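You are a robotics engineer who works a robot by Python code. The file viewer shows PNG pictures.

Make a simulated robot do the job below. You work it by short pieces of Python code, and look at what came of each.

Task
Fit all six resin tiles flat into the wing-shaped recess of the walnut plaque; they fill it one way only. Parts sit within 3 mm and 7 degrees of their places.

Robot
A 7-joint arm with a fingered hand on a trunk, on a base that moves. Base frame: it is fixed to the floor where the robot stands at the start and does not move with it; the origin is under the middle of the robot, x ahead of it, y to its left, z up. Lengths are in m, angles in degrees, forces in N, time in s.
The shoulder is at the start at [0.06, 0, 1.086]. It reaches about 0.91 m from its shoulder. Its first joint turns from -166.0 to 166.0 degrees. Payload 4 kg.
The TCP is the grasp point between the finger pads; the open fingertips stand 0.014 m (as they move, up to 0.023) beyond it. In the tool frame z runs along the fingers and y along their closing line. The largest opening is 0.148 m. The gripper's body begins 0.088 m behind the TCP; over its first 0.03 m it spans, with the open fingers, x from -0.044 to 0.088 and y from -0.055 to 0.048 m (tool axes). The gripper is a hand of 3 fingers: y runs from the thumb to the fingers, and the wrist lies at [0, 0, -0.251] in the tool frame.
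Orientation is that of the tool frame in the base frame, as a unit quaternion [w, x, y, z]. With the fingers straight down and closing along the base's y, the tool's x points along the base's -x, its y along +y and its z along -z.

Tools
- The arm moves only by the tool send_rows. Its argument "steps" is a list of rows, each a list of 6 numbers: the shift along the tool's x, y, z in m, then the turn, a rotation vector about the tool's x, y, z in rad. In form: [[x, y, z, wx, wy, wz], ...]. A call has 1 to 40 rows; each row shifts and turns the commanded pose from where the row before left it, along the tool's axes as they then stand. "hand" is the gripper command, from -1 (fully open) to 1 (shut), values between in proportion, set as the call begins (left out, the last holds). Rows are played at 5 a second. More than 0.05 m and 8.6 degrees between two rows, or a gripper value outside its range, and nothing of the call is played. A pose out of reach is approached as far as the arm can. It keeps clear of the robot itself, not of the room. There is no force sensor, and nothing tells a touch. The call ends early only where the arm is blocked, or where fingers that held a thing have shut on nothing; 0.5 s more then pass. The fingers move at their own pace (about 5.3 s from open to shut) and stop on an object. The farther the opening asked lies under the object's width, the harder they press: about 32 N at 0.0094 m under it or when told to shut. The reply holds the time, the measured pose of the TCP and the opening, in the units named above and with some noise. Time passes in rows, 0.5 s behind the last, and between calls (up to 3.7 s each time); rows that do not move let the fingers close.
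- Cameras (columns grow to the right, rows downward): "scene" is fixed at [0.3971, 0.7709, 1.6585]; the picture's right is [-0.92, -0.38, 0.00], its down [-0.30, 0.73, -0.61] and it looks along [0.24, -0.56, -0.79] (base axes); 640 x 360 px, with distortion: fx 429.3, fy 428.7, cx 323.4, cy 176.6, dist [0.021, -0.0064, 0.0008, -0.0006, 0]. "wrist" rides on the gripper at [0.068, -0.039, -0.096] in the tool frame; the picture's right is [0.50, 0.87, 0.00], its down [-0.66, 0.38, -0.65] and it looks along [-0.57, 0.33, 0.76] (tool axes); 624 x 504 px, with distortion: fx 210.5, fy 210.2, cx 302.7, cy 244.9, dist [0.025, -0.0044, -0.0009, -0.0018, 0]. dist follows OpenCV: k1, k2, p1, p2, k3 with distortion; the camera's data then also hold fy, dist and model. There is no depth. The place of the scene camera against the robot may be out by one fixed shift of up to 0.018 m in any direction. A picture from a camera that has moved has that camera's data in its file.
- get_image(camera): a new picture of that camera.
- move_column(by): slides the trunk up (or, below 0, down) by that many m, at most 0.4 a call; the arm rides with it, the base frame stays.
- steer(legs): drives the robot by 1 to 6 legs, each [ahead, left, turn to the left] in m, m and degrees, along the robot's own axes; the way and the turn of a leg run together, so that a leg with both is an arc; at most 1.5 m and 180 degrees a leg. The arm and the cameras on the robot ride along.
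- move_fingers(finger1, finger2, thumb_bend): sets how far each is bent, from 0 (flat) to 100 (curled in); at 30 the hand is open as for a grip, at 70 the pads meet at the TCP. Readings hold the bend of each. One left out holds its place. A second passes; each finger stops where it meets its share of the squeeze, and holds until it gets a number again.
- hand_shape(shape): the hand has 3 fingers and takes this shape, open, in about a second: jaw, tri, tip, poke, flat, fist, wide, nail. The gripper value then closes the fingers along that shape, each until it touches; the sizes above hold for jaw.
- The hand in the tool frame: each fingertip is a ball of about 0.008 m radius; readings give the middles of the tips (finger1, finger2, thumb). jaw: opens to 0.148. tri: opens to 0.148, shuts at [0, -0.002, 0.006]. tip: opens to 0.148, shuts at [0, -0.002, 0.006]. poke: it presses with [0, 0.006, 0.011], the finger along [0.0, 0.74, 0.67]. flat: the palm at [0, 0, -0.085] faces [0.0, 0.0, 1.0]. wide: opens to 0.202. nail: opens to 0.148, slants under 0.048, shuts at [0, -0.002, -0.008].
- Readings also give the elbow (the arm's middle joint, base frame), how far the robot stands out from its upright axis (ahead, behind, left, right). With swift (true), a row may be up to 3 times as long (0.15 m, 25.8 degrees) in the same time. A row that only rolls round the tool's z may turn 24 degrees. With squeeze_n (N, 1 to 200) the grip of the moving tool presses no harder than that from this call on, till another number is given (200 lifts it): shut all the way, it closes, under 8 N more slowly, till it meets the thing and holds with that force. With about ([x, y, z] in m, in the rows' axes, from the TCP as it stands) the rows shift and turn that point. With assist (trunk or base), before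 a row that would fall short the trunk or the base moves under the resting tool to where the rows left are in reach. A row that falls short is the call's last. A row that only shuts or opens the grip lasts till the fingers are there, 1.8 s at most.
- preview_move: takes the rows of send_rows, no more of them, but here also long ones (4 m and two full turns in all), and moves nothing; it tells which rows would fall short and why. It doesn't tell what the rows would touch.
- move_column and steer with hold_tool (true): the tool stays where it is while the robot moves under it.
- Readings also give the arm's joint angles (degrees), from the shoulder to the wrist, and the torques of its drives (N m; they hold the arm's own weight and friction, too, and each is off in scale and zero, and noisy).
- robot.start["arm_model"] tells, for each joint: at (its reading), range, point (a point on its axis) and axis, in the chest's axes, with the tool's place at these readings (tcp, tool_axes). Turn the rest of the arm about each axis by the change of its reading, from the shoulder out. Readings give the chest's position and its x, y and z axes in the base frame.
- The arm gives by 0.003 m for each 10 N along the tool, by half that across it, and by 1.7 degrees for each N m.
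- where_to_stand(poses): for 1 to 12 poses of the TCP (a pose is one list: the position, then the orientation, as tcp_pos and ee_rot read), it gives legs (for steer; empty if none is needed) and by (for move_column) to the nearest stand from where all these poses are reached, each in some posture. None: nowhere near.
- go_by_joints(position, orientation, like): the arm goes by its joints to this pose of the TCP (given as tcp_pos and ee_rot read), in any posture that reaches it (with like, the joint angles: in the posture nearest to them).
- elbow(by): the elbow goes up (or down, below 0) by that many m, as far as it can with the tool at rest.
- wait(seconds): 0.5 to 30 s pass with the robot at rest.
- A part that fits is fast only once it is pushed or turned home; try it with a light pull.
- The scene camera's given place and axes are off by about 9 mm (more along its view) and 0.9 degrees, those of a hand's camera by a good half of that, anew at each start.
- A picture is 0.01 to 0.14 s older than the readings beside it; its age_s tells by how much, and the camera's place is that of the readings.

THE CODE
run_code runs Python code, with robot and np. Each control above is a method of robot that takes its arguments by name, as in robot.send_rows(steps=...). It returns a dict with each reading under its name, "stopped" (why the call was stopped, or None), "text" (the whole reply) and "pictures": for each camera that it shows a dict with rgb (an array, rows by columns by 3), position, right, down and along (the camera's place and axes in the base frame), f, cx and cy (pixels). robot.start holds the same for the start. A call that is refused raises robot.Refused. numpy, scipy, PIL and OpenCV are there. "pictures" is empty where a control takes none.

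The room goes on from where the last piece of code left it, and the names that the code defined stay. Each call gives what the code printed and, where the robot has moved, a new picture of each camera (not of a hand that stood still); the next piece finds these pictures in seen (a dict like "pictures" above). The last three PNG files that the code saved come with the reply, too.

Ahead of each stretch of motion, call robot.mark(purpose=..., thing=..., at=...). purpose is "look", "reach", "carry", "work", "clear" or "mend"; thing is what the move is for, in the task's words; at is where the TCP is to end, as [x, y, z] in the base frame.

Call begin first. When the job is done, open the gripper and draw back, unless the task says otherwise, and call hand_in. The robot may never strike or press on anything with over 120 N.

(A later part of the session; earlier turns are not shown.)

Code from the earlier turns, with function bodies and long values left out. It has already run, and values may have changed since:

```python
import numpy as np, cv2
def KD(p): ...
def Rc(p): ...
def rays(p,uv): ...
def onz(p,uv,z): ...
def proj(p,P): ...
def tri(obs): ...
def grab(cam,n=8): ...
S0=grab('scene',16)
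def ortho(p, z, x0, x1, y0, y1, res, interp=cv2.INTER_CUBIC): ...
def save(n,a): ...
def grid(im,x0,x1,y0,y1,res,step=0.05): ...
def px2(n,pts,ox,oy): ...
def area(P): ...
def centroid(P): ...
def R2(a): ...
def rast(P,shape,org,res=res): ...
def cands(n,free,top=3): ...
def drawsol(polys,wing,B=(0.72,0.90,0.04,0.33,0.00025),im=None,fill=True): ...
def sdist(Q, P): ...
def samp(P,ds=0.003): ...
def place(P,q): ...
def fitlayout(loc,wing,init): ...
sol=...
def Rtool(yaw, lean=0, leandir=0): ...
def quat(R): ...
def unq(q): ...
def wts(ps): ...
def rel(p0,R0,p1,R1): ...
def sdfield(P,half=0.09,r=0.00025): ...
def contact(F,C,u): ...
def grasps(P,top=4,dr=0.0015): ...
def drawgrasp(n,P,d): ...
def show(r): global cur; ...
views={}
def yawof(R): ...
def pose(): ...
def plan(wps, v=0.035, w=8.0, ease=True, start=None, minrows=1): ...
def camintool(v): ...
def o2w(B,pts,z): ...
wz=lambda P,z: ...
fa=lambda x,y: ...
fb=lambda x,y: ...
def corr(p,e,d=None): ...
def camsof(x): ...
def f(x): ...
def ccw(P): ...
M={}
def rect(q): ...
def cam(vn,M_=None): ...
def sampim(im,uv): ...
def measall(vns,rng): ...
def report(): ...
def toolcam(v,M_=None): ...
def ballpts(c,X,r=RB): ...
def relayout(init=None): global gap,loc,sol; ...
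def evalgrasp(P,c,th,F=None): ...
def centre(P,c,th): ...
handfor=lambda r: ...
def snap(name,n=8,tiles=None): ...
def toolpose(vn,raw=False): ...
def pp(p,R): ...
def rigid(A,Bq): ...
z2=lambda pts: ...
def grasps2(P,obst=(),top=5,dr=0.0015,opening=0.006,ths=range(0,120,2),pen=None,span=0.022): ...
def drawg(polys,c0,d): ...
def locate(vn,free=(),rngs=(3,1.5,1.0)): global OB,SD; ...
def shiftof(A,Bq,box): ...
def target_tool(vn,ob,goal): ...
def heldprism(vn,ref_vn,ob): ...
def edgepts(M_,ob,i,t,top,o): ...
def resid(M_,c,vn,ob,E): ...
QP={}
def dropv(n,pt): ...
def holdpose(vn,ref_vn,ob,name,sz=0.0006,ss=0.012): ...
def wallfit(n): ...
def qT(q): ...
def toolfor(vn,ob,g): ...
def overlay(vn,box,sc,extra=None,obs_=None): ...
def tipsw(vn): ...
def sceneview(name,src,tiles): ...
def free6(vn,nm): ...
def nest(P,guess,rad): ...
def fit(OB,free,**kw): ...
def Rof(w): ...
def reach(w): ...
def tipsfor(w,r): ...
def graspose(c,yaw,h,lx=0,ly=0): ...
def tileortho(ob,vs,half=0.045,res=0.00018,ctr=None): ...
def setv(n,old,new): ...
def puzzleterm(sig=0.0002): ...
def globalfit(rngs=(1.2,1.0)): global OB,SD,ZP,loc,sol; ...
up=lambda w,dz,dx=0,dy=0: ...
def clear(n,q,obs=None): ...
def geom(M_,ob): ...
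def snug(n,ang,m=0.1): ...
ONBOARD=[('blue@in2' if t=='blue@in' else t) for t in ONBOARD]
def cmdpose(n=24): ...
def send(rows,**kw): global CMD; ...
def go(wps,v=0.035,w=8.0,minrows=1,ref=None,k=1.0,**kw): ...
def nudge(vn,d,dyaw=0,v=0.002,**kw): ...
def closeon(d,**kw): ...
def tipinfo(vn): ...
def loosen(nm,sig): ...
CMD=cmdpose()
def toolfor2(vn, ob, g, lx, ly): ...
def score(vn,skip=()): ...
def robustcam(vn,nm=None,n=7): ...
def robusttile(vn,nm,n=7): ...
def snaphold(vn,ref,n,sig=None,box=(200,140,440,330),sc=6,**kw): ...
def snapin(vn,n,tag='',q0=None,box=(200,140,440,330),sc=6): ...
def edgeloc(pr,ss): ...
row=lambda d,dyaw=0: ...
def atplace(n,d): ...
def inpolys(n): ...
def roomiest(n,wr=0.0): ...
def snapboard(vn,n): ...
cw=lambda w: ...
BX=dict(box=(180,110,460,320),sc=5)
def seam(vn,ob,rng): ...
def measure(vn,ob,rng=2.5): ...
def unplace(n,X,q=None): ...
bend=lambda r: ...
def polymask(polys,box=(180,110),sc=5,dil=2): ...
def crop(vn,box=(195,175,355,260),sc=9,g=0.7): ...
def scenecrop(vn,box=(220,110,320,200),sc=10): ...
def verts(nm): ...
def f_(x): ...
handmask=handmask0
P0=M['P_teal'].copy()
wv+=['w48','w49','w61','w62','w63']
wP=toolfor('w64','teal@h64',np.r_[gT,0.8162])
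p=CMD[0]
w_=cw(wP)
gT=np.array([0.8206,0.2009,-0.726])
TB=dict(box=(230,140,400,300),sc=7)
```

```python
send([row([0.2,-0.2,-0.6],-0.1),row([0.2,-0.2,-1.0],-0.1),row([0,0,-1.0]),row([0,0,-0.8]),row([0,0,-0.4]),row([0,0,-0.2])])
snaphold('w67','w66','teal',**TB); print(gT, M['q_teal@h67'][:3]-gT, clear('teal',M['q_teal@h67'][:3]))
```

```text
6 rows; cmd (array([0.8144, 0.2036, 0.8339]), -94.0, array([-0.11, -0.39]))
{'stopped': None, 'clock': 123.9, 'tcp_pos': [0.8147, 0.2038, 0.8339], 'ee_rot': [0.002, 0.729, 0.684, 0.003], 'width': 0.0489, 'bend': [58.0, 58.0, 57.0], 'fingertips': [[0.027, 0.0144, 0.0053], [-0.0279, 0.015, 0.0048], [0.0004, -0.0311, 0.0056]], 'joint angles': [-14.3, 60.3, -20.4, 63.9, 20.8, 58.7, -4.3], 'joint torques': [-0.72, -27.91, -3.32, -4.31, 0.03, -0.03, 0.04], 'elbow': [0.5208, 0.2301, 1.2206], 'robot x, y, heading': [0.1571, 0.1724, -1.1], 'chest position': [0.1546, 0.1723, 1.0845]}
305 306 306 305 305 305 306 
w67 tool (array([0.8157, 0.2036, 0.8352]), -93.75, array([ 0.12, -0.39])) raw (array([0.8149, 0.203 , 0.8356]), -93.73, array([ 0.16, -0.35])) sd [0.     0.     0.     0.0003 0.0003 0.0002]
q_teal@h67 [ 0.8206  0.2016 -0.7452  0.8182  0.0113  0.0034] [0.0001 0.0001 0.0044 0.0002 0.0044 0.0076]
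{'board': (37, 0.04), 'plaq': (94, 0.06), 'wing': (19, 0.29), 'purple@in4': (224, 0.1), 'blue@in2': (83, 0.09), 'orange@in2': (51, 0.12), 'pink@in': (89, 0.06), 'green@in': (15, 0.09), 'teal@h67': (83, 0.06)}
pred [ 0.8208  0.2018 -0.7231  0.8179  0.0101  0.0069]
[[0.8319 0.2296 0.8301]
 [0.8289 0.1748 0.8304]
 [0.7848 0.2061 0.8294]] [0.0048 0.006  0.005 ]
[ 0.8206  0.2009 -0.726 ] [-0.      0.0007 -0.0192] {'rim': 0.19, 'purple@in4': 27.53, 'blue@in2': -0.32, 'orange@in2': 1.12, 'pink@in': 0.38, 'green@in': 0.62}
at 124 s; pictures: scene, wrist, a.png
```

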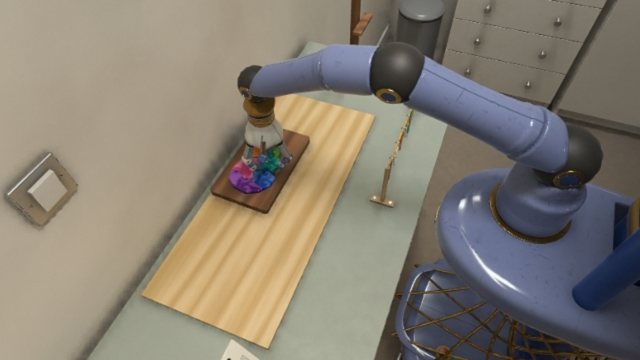

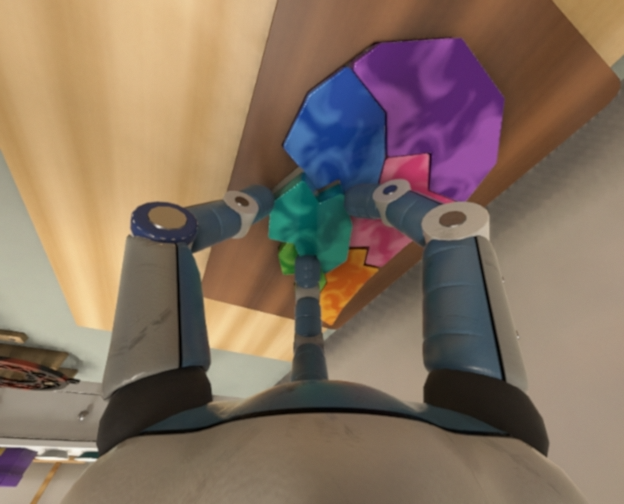

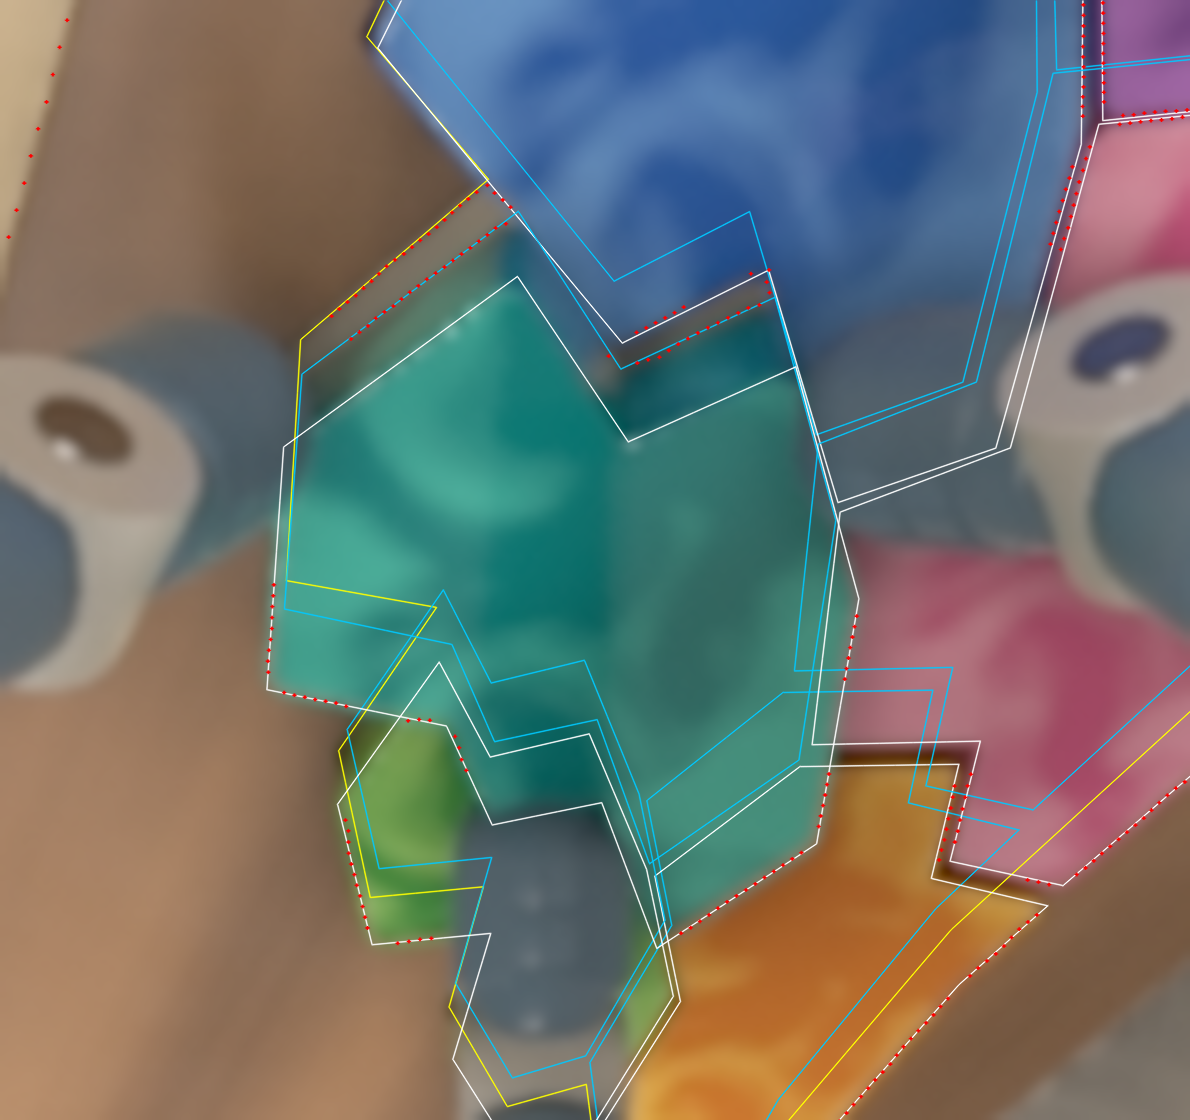

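```python
send([row([0,-0.35,0.0],0.35),row([0,-0.25,-0.1],0.35),row([0,0,-0.4]),row([0,0,-0.4]),row([0,0,-0.2])])
snaphold('w68','w67','teal',**TB); print(gT, M['q_teal@h68'][:3]-gT, clear('teal',M['q_teal@h68'][:3]))
```

```text
5 rows; cmd (array([0.8144, 0.203 , 0.8328]), -93.3, array([-0.1, -0.4]))
{'stopped': None, 'clock': 125.4, 'tcp_pos': [0.8155, 0.203, 0.8314], 'ee_rot': [0.001, 0.727, 0.687, 0.003], 'width': 0.0489, 'bend': [58.0, 58.0, 57.0], 'fingertips': [[0.027, 0.0144, 0.0053], [-0.0268, 0.015, 0.0053], [0.0004, -0.0311, 0.0056]], 'joint angles': [-14.1, 60.6, -20.2, 63.6, 20.7, 58.7, -4.8], 'joint torques': [-0.76, -27.45, -3.07, -4.56, 0.02, -0.1, 0.06], 'elbow': [0.5216, 0.2321, 1.2212], 'robot x, y, heading': [0.1571, 0.1724, -1.1], 'chest position': [0.1546, 0.1724, 1.0845]}
274 258 273 273 274 274 274 
w68 tool (array([0.8165, 0.2029, 0.833 ]), -93.23, array([ 0.12, -0.39])) raw (array([0.8167, 0.2036, 0.8334]), -93.27, array([ 0.08, -0.38])) sd [0.     0.     0.     0.0003 0.0003 0.0002]
q_teal@h68 [ 0.8215  0.201  -0.7277  0.8161  0.0144  0.0015] [0.0001 0.0001 0.0044 0.0001 0.0042 0.0075]
{'board': (34, 0.04), 'plaq': (92, 0.06), 'wing': (19, 0.33), 'purple@in4': (223, 0.1), 'blue@in2': (86, 0.13), 'orange@in2': (52, 0.1), 'pink@in': (92, 0.24), 'green@in': (16, 0.09), 'teal@h68': (83, 0.04)}
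pred [ 0.8213  0.201  -0.7362  0.8159  0.0112  0.0034]
[[0.8324 0.2291 0.8278]
 [0.83   0.1753 0.8277]
 [0.7855 0.2051 0.8272]] [0.0048 0.0051 0.005 ]
[ 0.8206  0.2009 -0.726 ] [ 0.0009  0.0001 -0.0017] {'rim': 0.68, 'purple@in4': 27.81, 'blue@in2': 0.29, 'orange@in2': -0.04, 'pink@in': -0.09, 'green@in': 0.54}
at 125 s; pictures: scene, wrist, a.png
```

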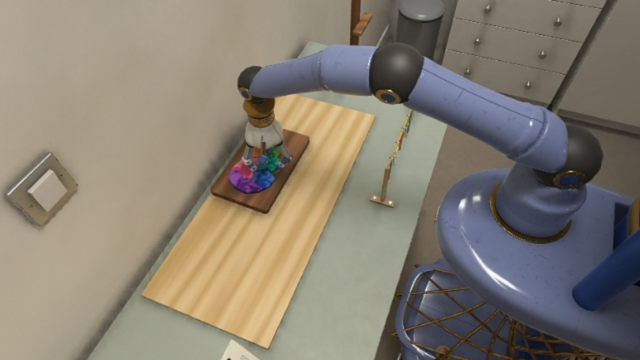

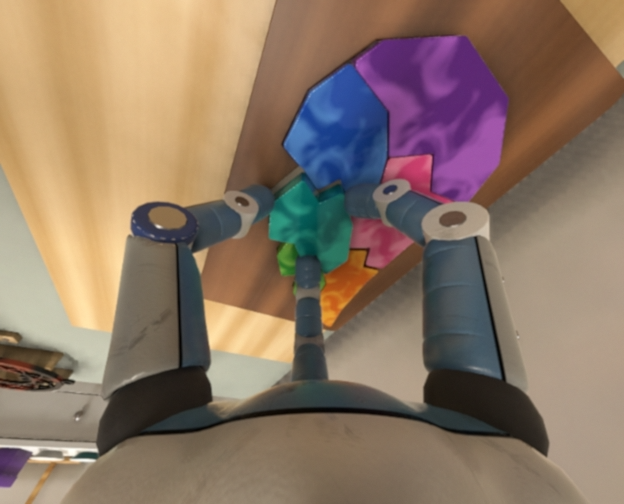

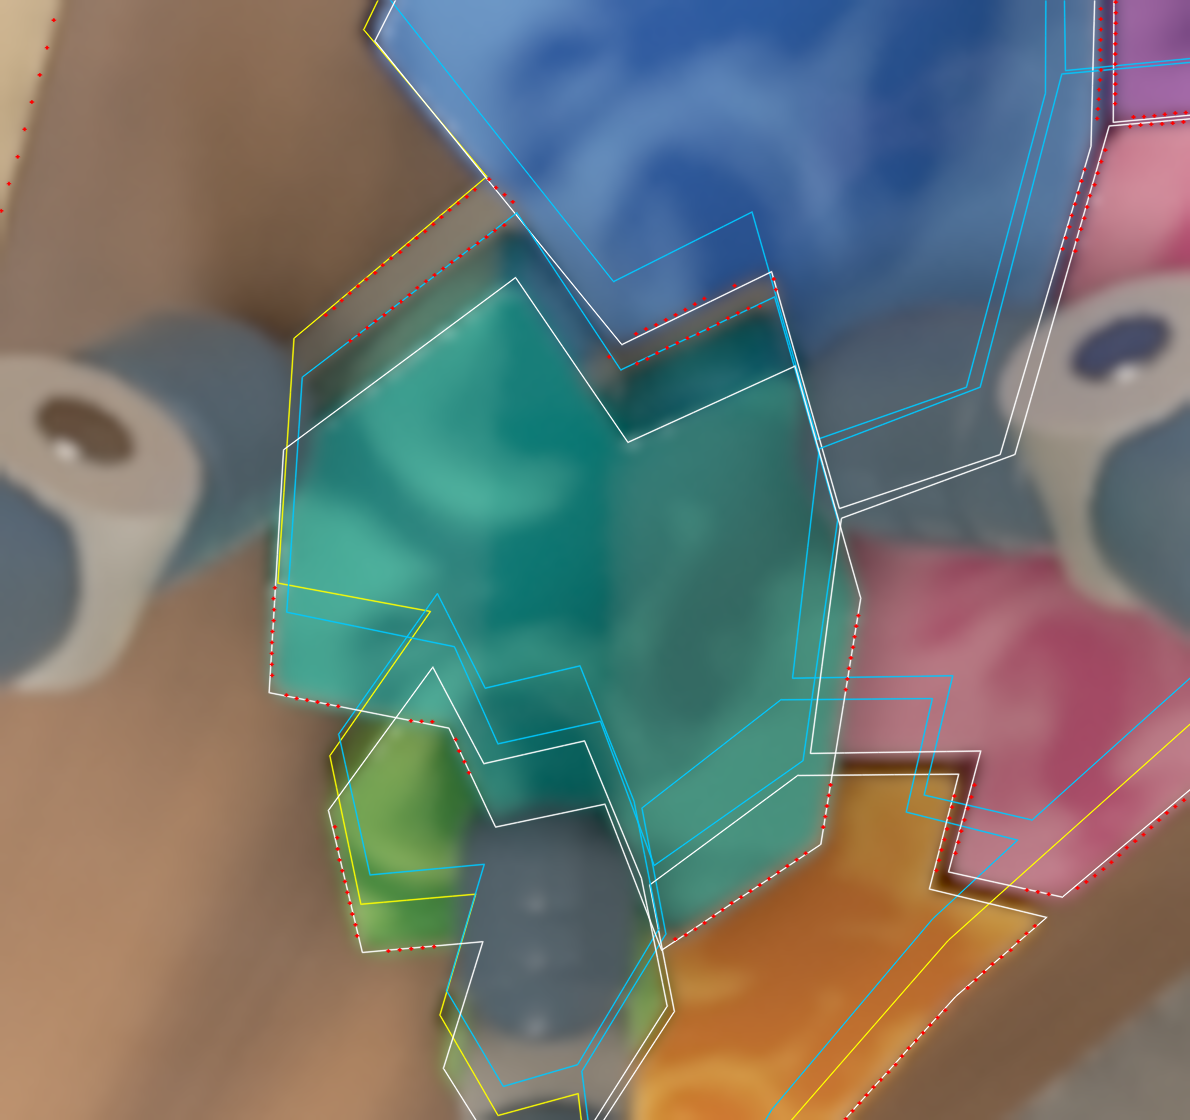

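```python
robot.mark(purpose='clear',thing='teal resin tile',at=[0.8165,0.2029,0.833])
send([[0]*6],hand=handfor(0.038))
snapin('w69','teal',q0=gT,**TB);
save('b.png',crop('w69',(230,140,400,300),7))
```

```text
1 rows; cmd (array([0.8144, 0.203 , 0.8328]), -93.3, array([-0.1, -0.4]))
{'stopped': None, 'clock': 126.6, 'tcp_pos': [0.8156, 0.203, 0.8316], 'ee_rot': [0.001, 0.727, 0.687, 0.003], 'width': 0.0599, 'bend': [54.0, 54.0, 54.0], 'fingertips': [[0.0321, 0.0182, 0.0063], [-0.0321, 0.0191, 0.0061], [-0.0002, -0.0374, 0.0064]], 'joint angles': [-14.1, 60.6, -20.2, 63.6, 20.7, 58.6, -4.8], 'joint torques': [-0.66, -27.25, -3.42, -4.03, 0.0, 0.0, 0.01], 'elbow': [0.5216, 0.2321, 1.2212], 'robot x, y, heading': [0.1571, 0.1724, -1.1], 'chest position': [0.1546, 0.1723, 1.0845]}
274 236 274 275 275 274 275 
w69 tool (array([0.8166, 0.203 , 0.833 ]), -93.23, array([ 0.12, -0.38])) raw (array([0.8167, 0.2036, 0.8335]), -93.28, array([ 0.09, -0.4 ])) sd [0.0001 0.     0.     0.0003 0.0004 0.0002]
q_teal@in [ 0.8208  0.2017 -0.7187] [0.0001 0.0001 0.0032]
{'board': (33, 0.03), 'plaq': (96, 0.06), 'purple@in4': (222, 0.1), 'blue@in2': (101, 0.12), 'orange@in2': (63, 0.1), 'pink@in': (111, 0.19), 'green@in': (33, 0.11), 'teal@in': (93, 0.03)}
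goal [ 0.8202  0.201  -0.7171] {'rim': 0.55, 'purple@in4': 27.8, 'blue@in2': 0.36, 'orange@in2': 0.86, 'pink@in': 0.3, 'green@in': 1.43}
free teal@in [ 0.8206  0.2019 -0.7179  0.8055 -0.0106  0.0083] [0.0002 0.0003 0.0036 0.0004 0.0066 0.0084] floor 0.8054
[[0.8367 0.234  0.8269]
 [0.8339 0.1698 0.8269]
 [0.7793 0.2049 0.8263]] [0.0114 0.009  0.0104]
at 127 s; pictures: scene, wrist, a.png, b.png
```

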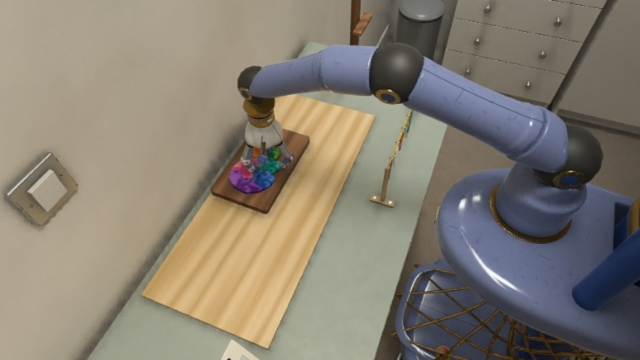

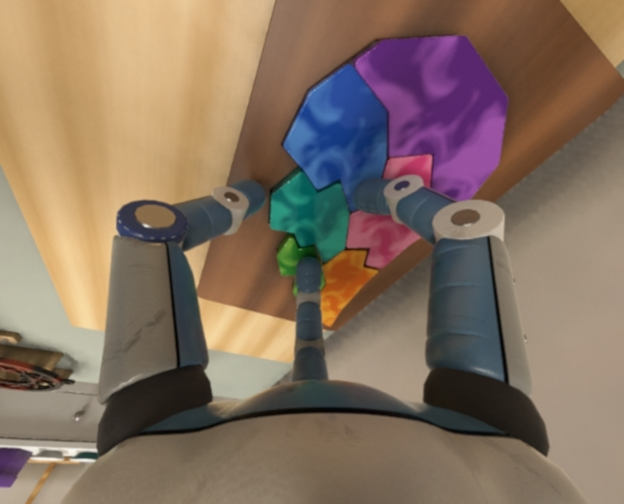

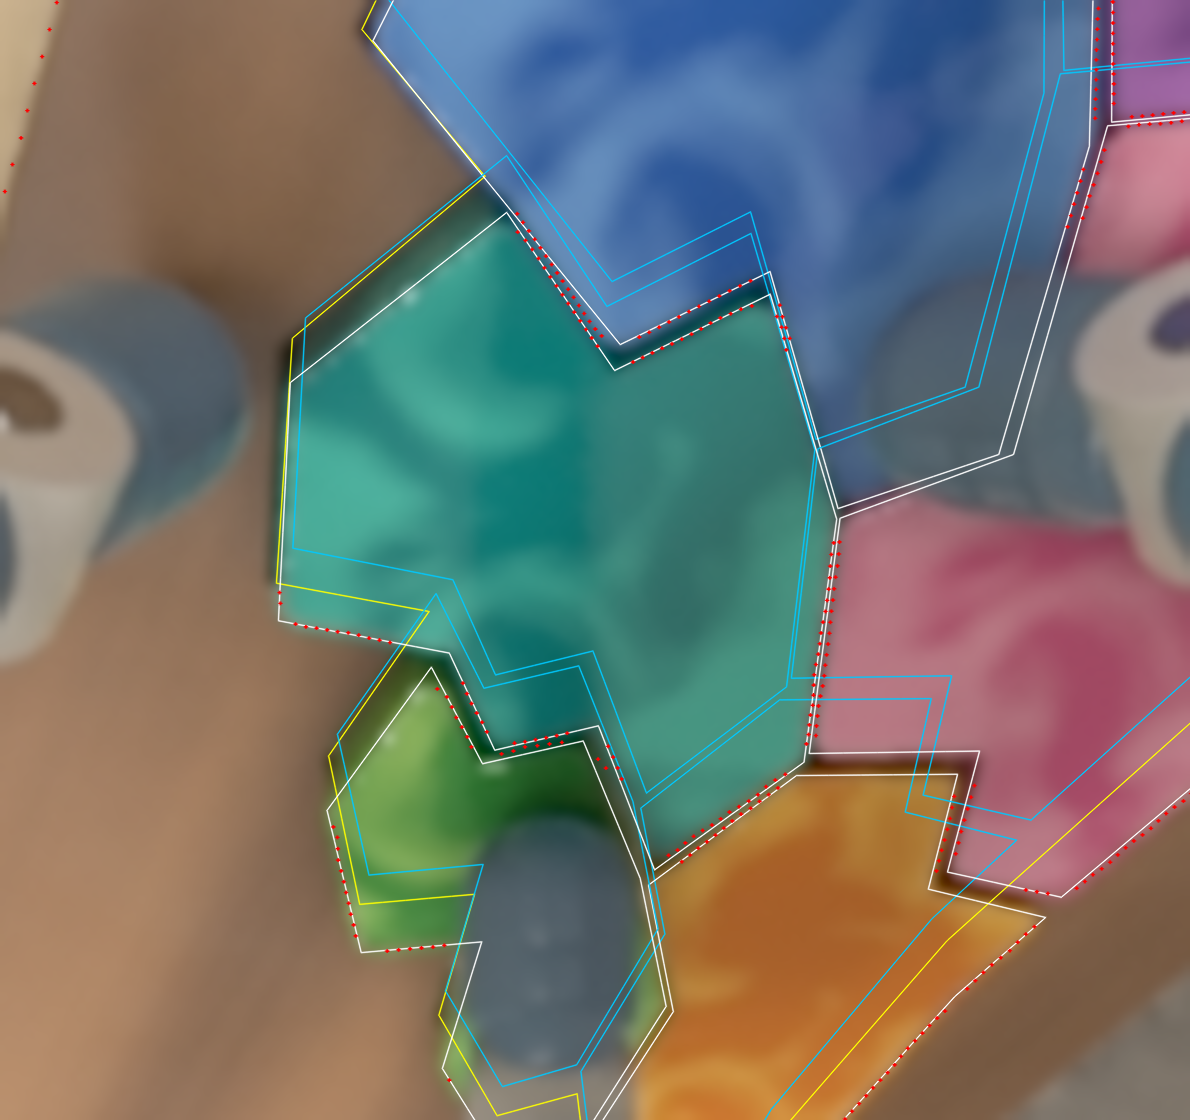

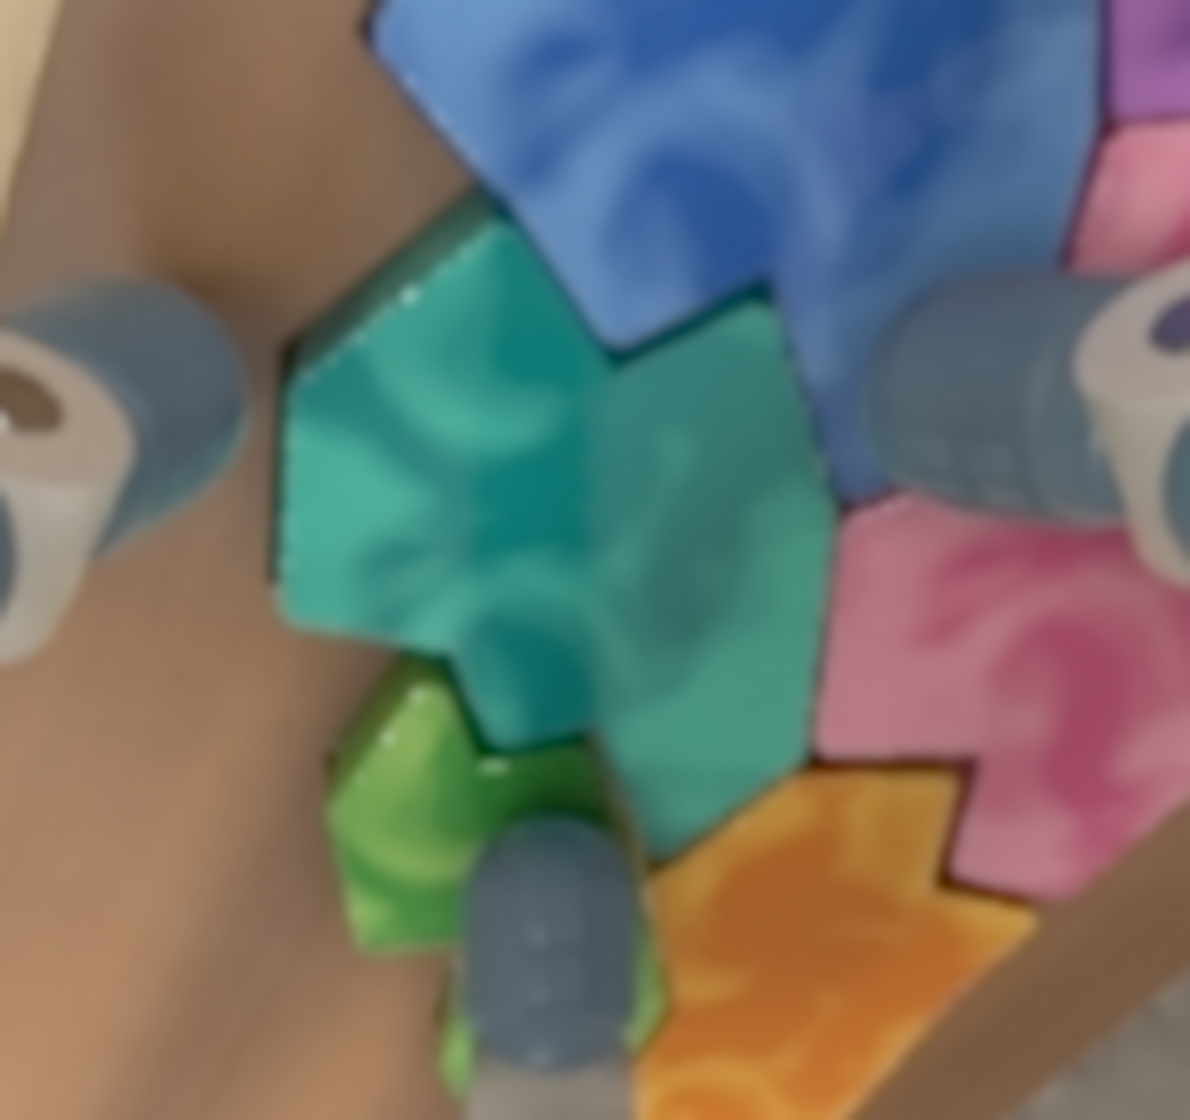

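```python
ONBOARD.append('teal@in')
robot.mark(purpose='clear',thing='walnut plaque with the six tiles',at=[0.785,0.13,0.95])
send([row([0,0,3]),row([0,0,9]),row([0,-2,14]),row([0,-4,12])])
v=snap('w70'); v['mask']=handmask(v)
print(reach([0.785,0.13,0.95,-93.3]))
go([[0.80,0.165,0.915,-93.3],[0.785,0.13,0.95,-93.3]],v=0.01,hand=-1)
v=snap('w71'); v['mask']=handmask(v)
for vn in('w70','w71'): robustcam(vn)
save('a.png',overlay('w70',(240,20,460,280),5)); save('b.png',overlay('w71',(270,0,480,240),5))
```

```text
4 rows; cmd (array([0.8144, 0.197 , 0.8708]), -93.3, array([-0.1, -0.4]))
{'stopped': None, 'clock': 128.0, 'tcp_pos': [0.8158, 0.2002, 0.8706], 'ee_rot': [0.001, 0.727, 0.687, 0.003], 'width': 0.0602, 'bend': [54.0, 54.0, 54.0], 'fingertips': [[0.0331, 0.0186, 0.0057], [-0.0336, 0.0189, 0.006], [-0.0002, -0.0374, 0.0064]], 'joint angles': [-13.9, 57.2, -20.7, 63.2, 19.7, 62.4, -4.6], 'joint torques': [-0.87, -27.16, -3.31, -4.15, -0.01, 0.06, 0.05], 'elbow': [0.5124, 0.2275, 1.2386], 'robot x, y, heading': [0.1571, 0.1724, -1.1], 'chest position': [0.1545, 0.1723, 1.0845]}
0.5838
13 rows; cmd (array([0.785, 0.13 , 0.95 ]), -93.3, array([0., 0.]))
{'stopped': None, 'clock': 131.0, 'tcp_pos': [0.7855, 0.1315, 0.9494], 'ee_rot': [0.0, 0.726, 0.687, -0.001], 'width': 0.148, 'bend': [30.0, 30.0, 30.0], 'fingertips': [[0.0707, 0.0415, 0.0066], [-0.0711, 0.041, 0.0059], [0.0003, -0.0823, 0.0062]], 'joint angles': [-9.3, 46.2, -22.1, 69.8, 17.1, 67.2, -10.9], 'joint torques': [-0.75, -24.42, -2.96, -4.6, -0.05, 0.06, 0.08], 'elbow': [0.4804, 0.1952, 1.2928], 'robot x, y, heading': [0.1571, 0.1724, -1.1], 'chest position': [0.1546, 0.1722, 1.0845]}
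318 318 318 318 318 318 318 
279 279 279 279 276 279 277
at 131 s; pictures: scene, wrist, a.png, b.png
```

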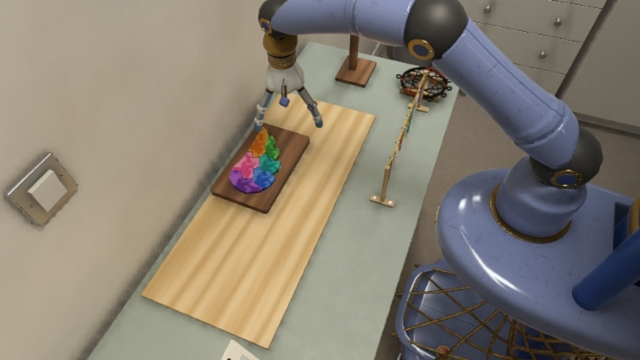

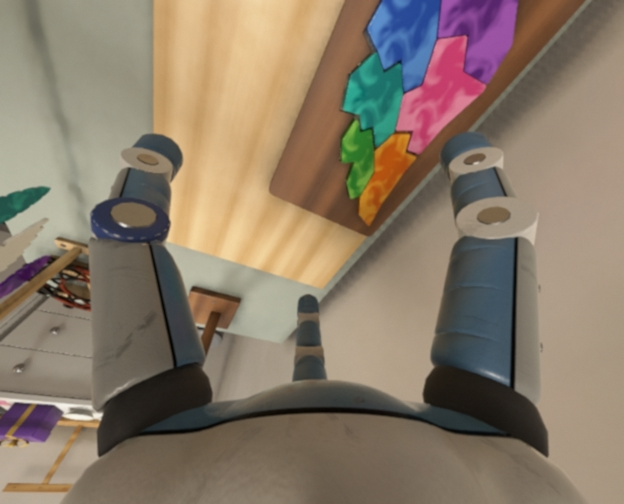

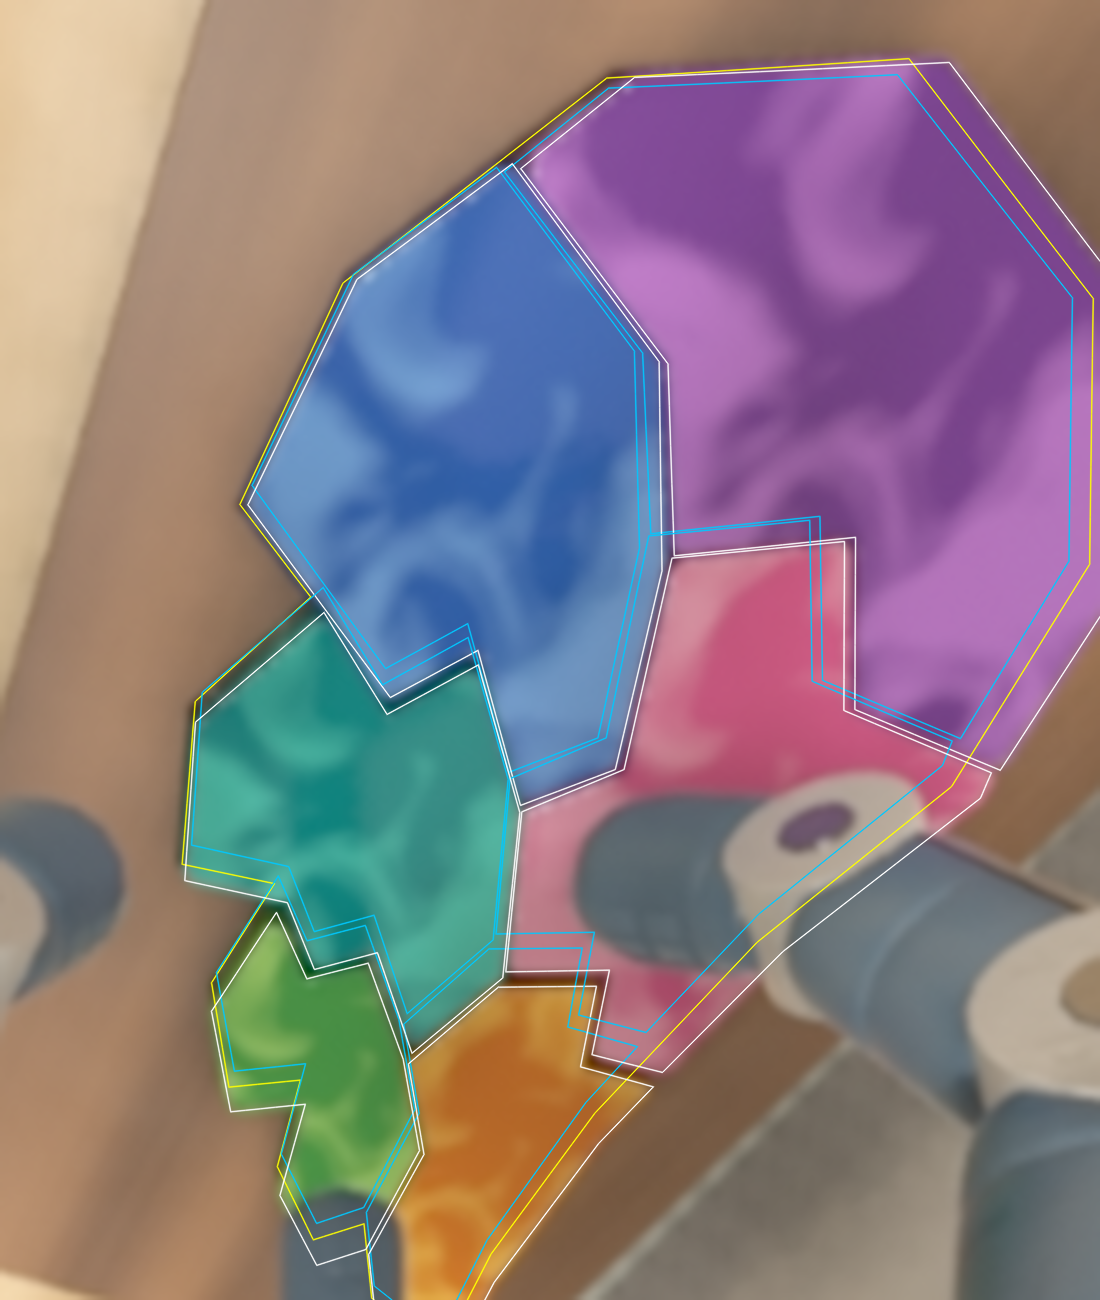

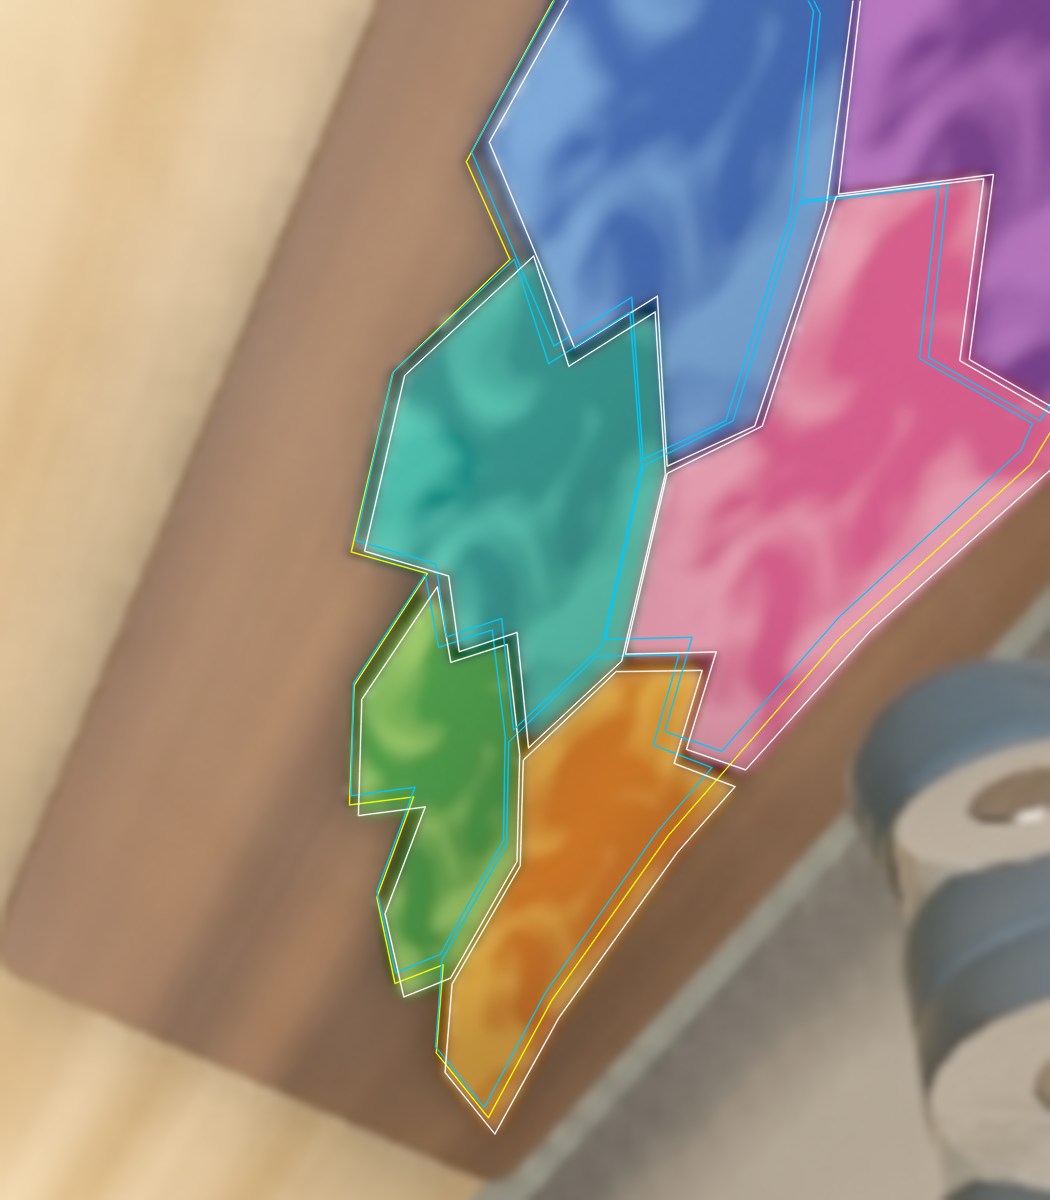

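```python
FV=['w69','w70','w71']; FT=[t.split('@')[0]+'@f' for t in ONBOARD]
for t,f in zip(ONBOARD,FT): M['q_'+f]=np.r_[M['q_'+t],geom(M,t)[1],0,0]
for vn in FV: views[vn]['tiles']=list(FT)
for rng in(1.5,1.0):
    OB=measall(FV,rng); SD=fit(OB,['d_'+v_ for v_ in FV]+['q_'+f for f in FT])
for f in FT:
    n=f[:-2]; q=M['q_'+f]; print(n,'offset mm',((q[:2]-sol[n][:2])*1000).round(1),'turn',round(np.degrees(q[2]-sol[n][2]),1),'height over floor mm',round((q[3]-geom(M,'wing')[1])*1000,1),'tilt',round(np.degrees(np.hypot(*q[4:6])),1),'sd',SD['q_'+f][3:])
a_=np.clip(S0['rgb'],0,255).astype(np.uint8); b_=np.clip(views['w71']['scene']['rgb'],0,255).astype(np.uint8)
save('a.png',cv2.resize(np.vstack([a_,b_]),None,fx=2,fy=2,interpolation=cv2.INTER_CUBIC)); save('b.png',scenecrop('w71',(205,110,320,220),9))
```

```text
purple offset mm [0.  0.4] turn 0.2 height over floor mm 0.4 tilt 1.2 sd [0.0001 0.0019 0.0022]
blue offset mm [-0.1  1.4] turn -0.6 height over floor mm 0.7 tilt 1.4 sd [0.0002 0.0089 0.0101]
orange offset mm [ 0.5 -0.8] turn 0.1 height over floor mm 0.0 tilt 0.4 sd [0.0003 0.0056 0.0032]
pink offset mm [0.  1.4] turn 0.2 height over floor mm 0.4 tilt 0.4 sd [0.0002 0.0029 0.0026]
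green offset mm [-0. -0.] turn 0.4 height over floor mm 0.3 tilt 1.1 sd [0.0002 0.0135 0.0089]
teal offset mm [0.4 1. ] turn -0.0 height over floor mm 0.2 tilt 0.8 sd [0.0002 0.0049 0.0058]
at 131 s; pictures: a.png, b.png
```

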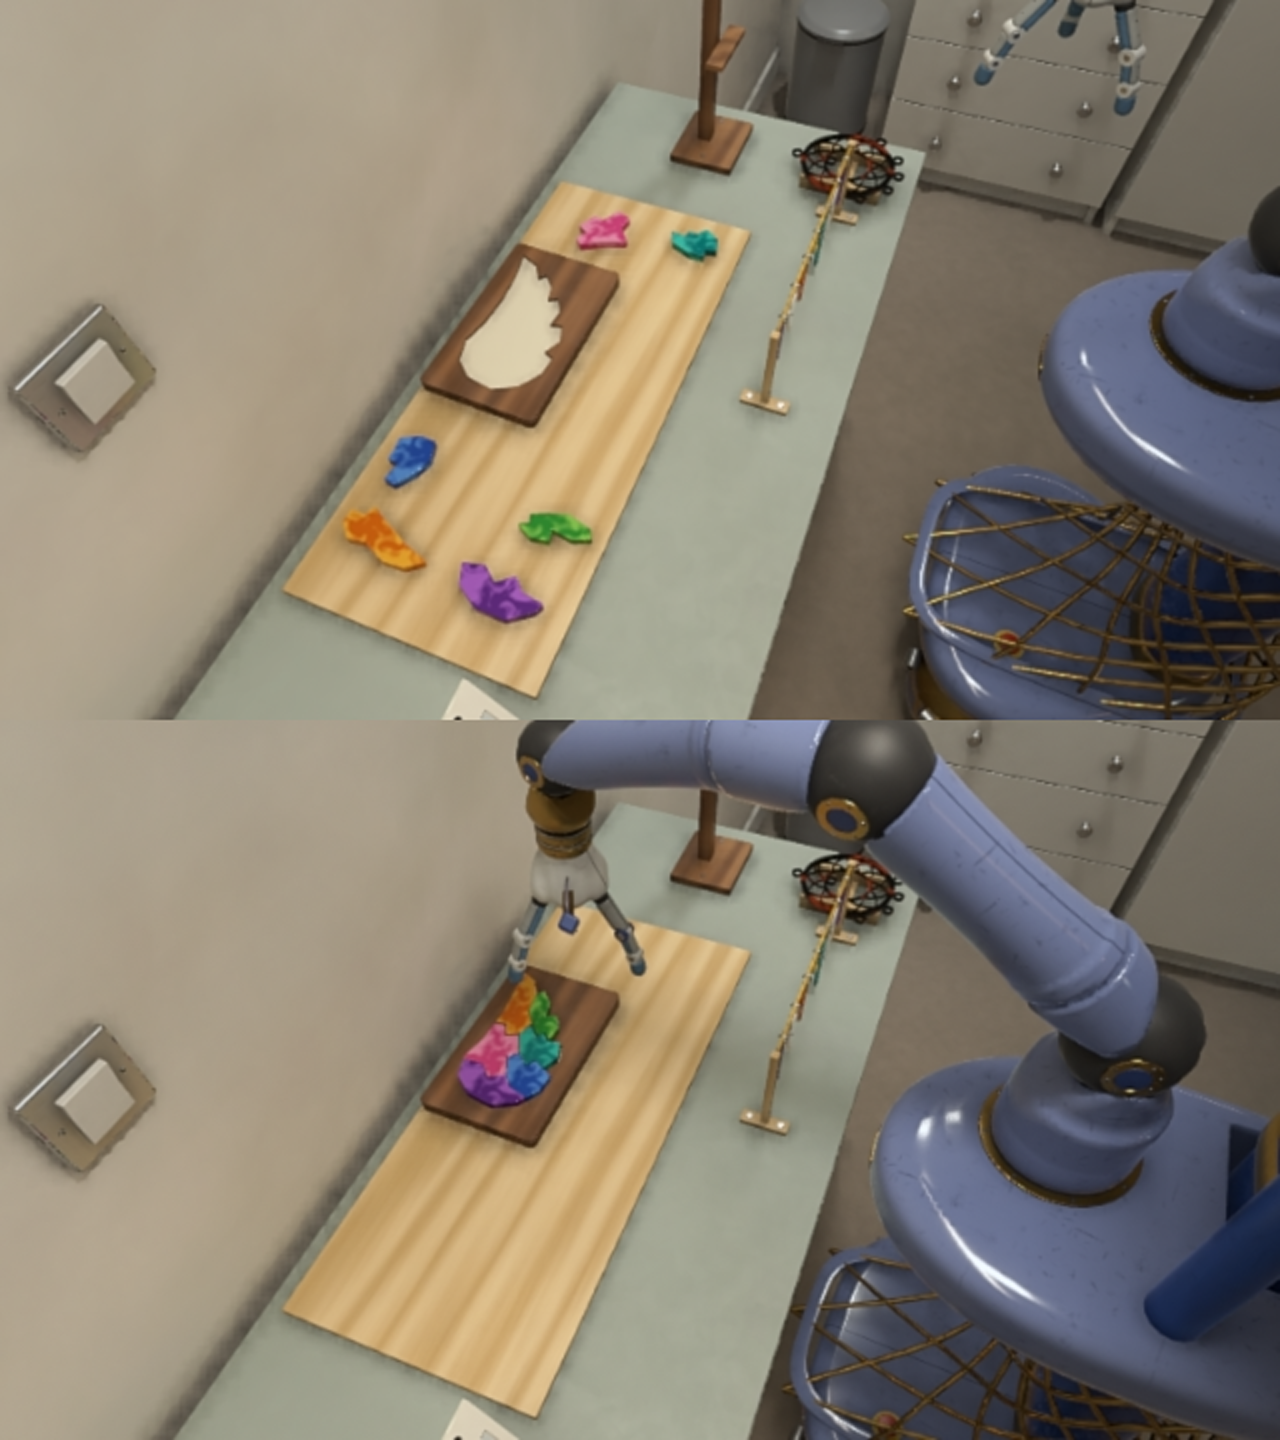

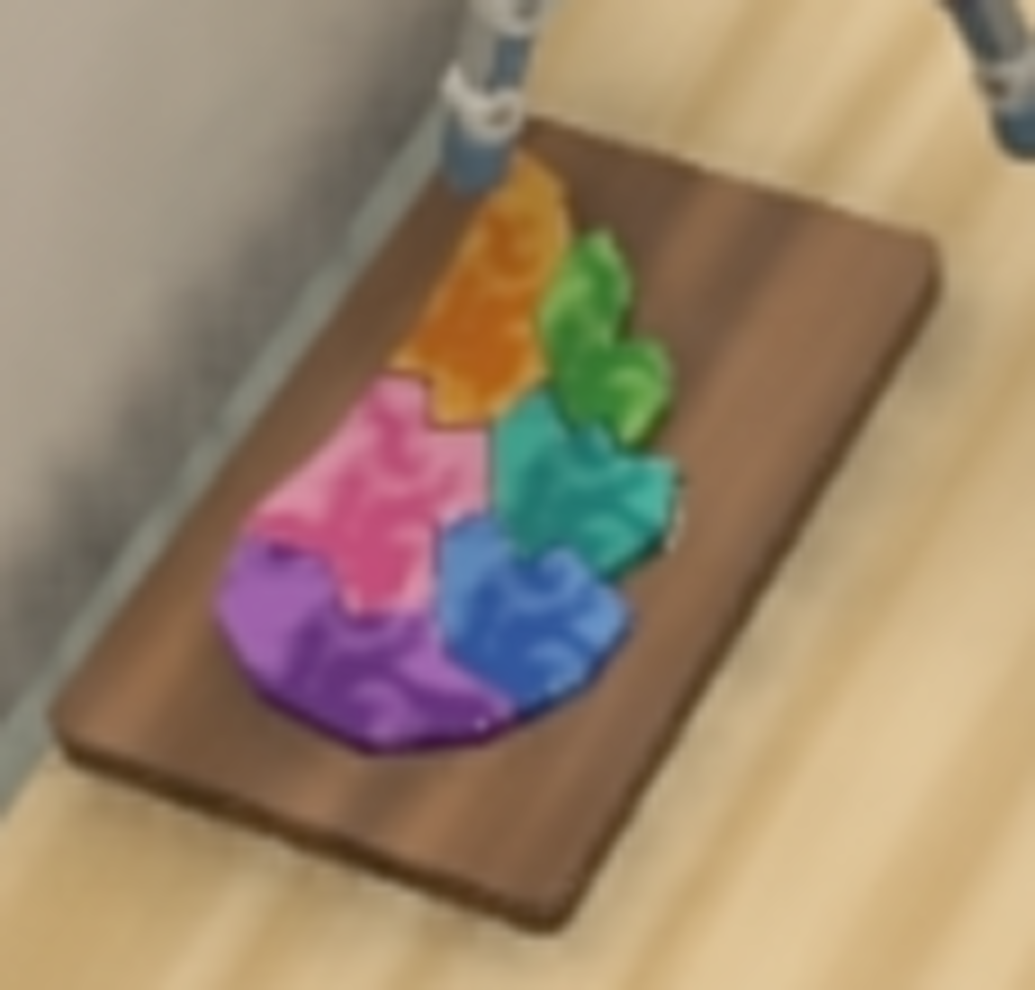

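```python
FV=['w47','w55','w60','w61','w65','w66']
for t in ONBOARD[:5]: M['q_'+t.split('@')[0]+'@f2']=np.r_[M['q_'+t],geom(M,t)[1],0,0]
for vn in FV: views[vn]['tiles']=[t.split('@')[0]+'@f2' if t in ONBOARD[:5] else t for t in views[vn]['tiles']]
F2=[t.split('@')[0]+'@f2' for t in ONBOARD[:5]]
for rng in(1.5,1.0):
    OB=measall(FV,rng); SD=fit(OB,['d_'+v_ for v_ in FV]+['q_'+f for f in F2])
for f in F2:
    q=M['q_'+f]; print(f,'height over floor mm',round((q[3]-geom(M,'wing')[1])*1000,1),'tilt',round(np.degrees(np.hypot(*q[4:6])),1))
```

```text
purple@f2 height over floor mm -0.1 tilt 0.6
blue@f2 height over floor mm 0.2 tilt 0.5
orange@f2 height over floor mm 0.1 tilt 0.6
pink@f2 height over floor mm 0.1 tilt 0.3
green@f2 height over floor mm 0.3 tilt 2.5
at 131 s; pictures: none, as the robot has not moved
```

```python
FV=['w60','w61','w62','w65','w66','w69','w70','w71']
M['q_green@f']=np.r_[M['q_green@in'],geom(M,'green@in')[1],0,0]
for vn in FV: views[vn]['tiles']=['green@f' if t.startswith('green') else t for t in views[vn]['tiles']]
for rng in(1.5,1.0):
    OB=measall(FV,rng); SD=fit(OB,['d_'+v_ for v_ in FV]+['q_green@f'])
q=M['q_green@f']; print(q,SD['q_green@f'],'tilt',np.degrees(np.hypot(*q[4:6]))); print(((verts('green@f')[0][:,2]-geom(M,'wing')[1])*1000).round(1))
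for vn in('w61',): views[vn]['tiles']=ONBOARD[:5]
save('a.png',np.vstack([crop('w61',(514,245,624,340),7),overlay('w61',(514,245,624,340),7)])); save('b.png',crop('w71',(320,90,430,235),8))
```

```text
[ 0.8392  0.1494  1.9463  0.8059  0.016  -0.0136] [0.0001 0.0001 0.0035 0.0001 0.005  0.0052] tilt 1.2000593710233103
[-0.1  0.4  0.4  0.9  1.3  1.3  0.8  0.4 -0.1 -0.1 -0.4]
at 131 s; pictures: a.png, b.png
```

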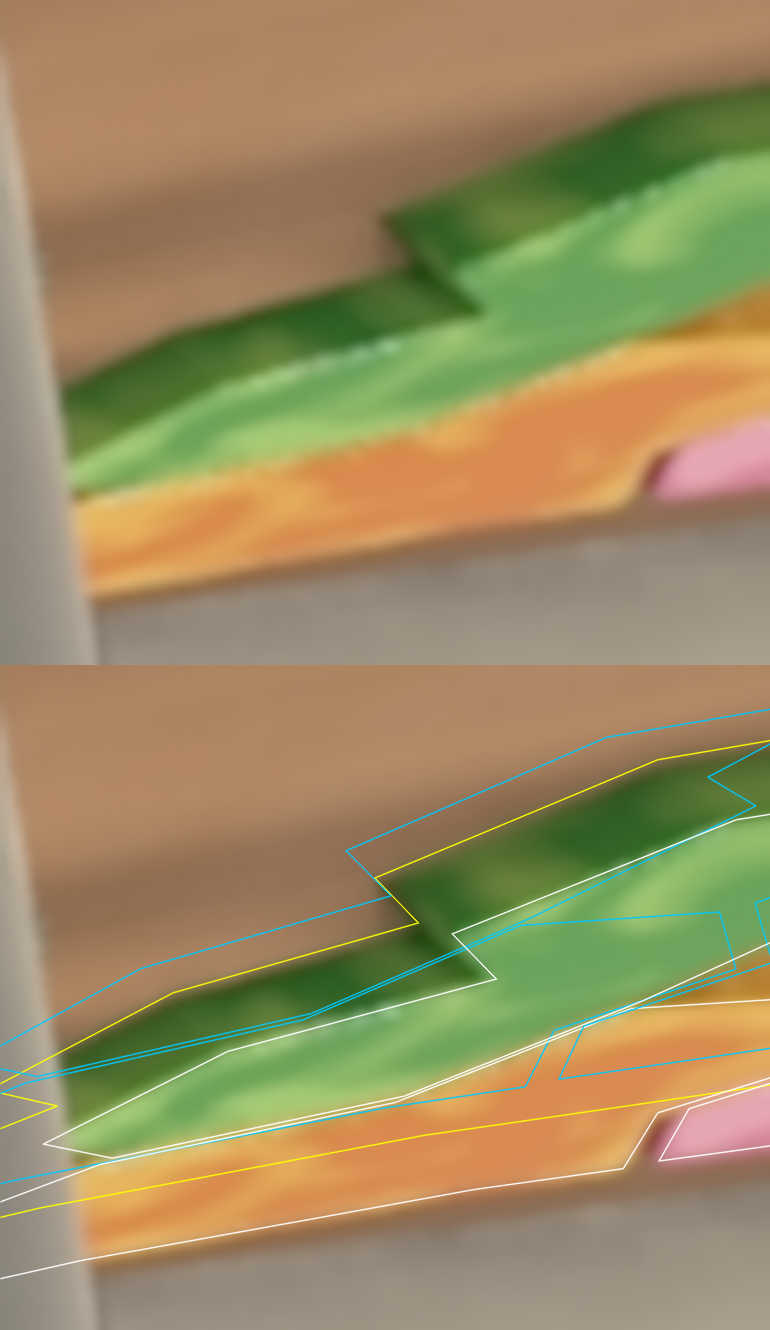

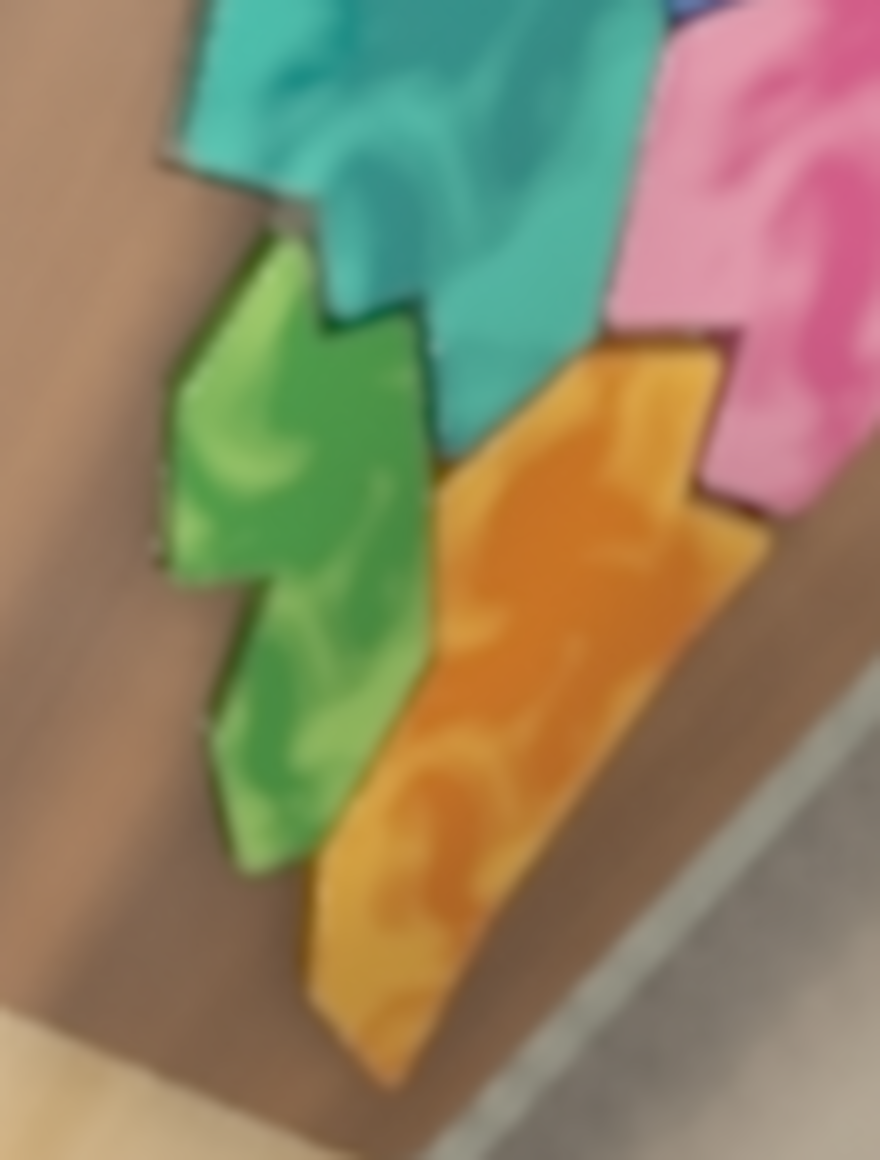

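Request:
hand_in()

```text
Handed in.
```

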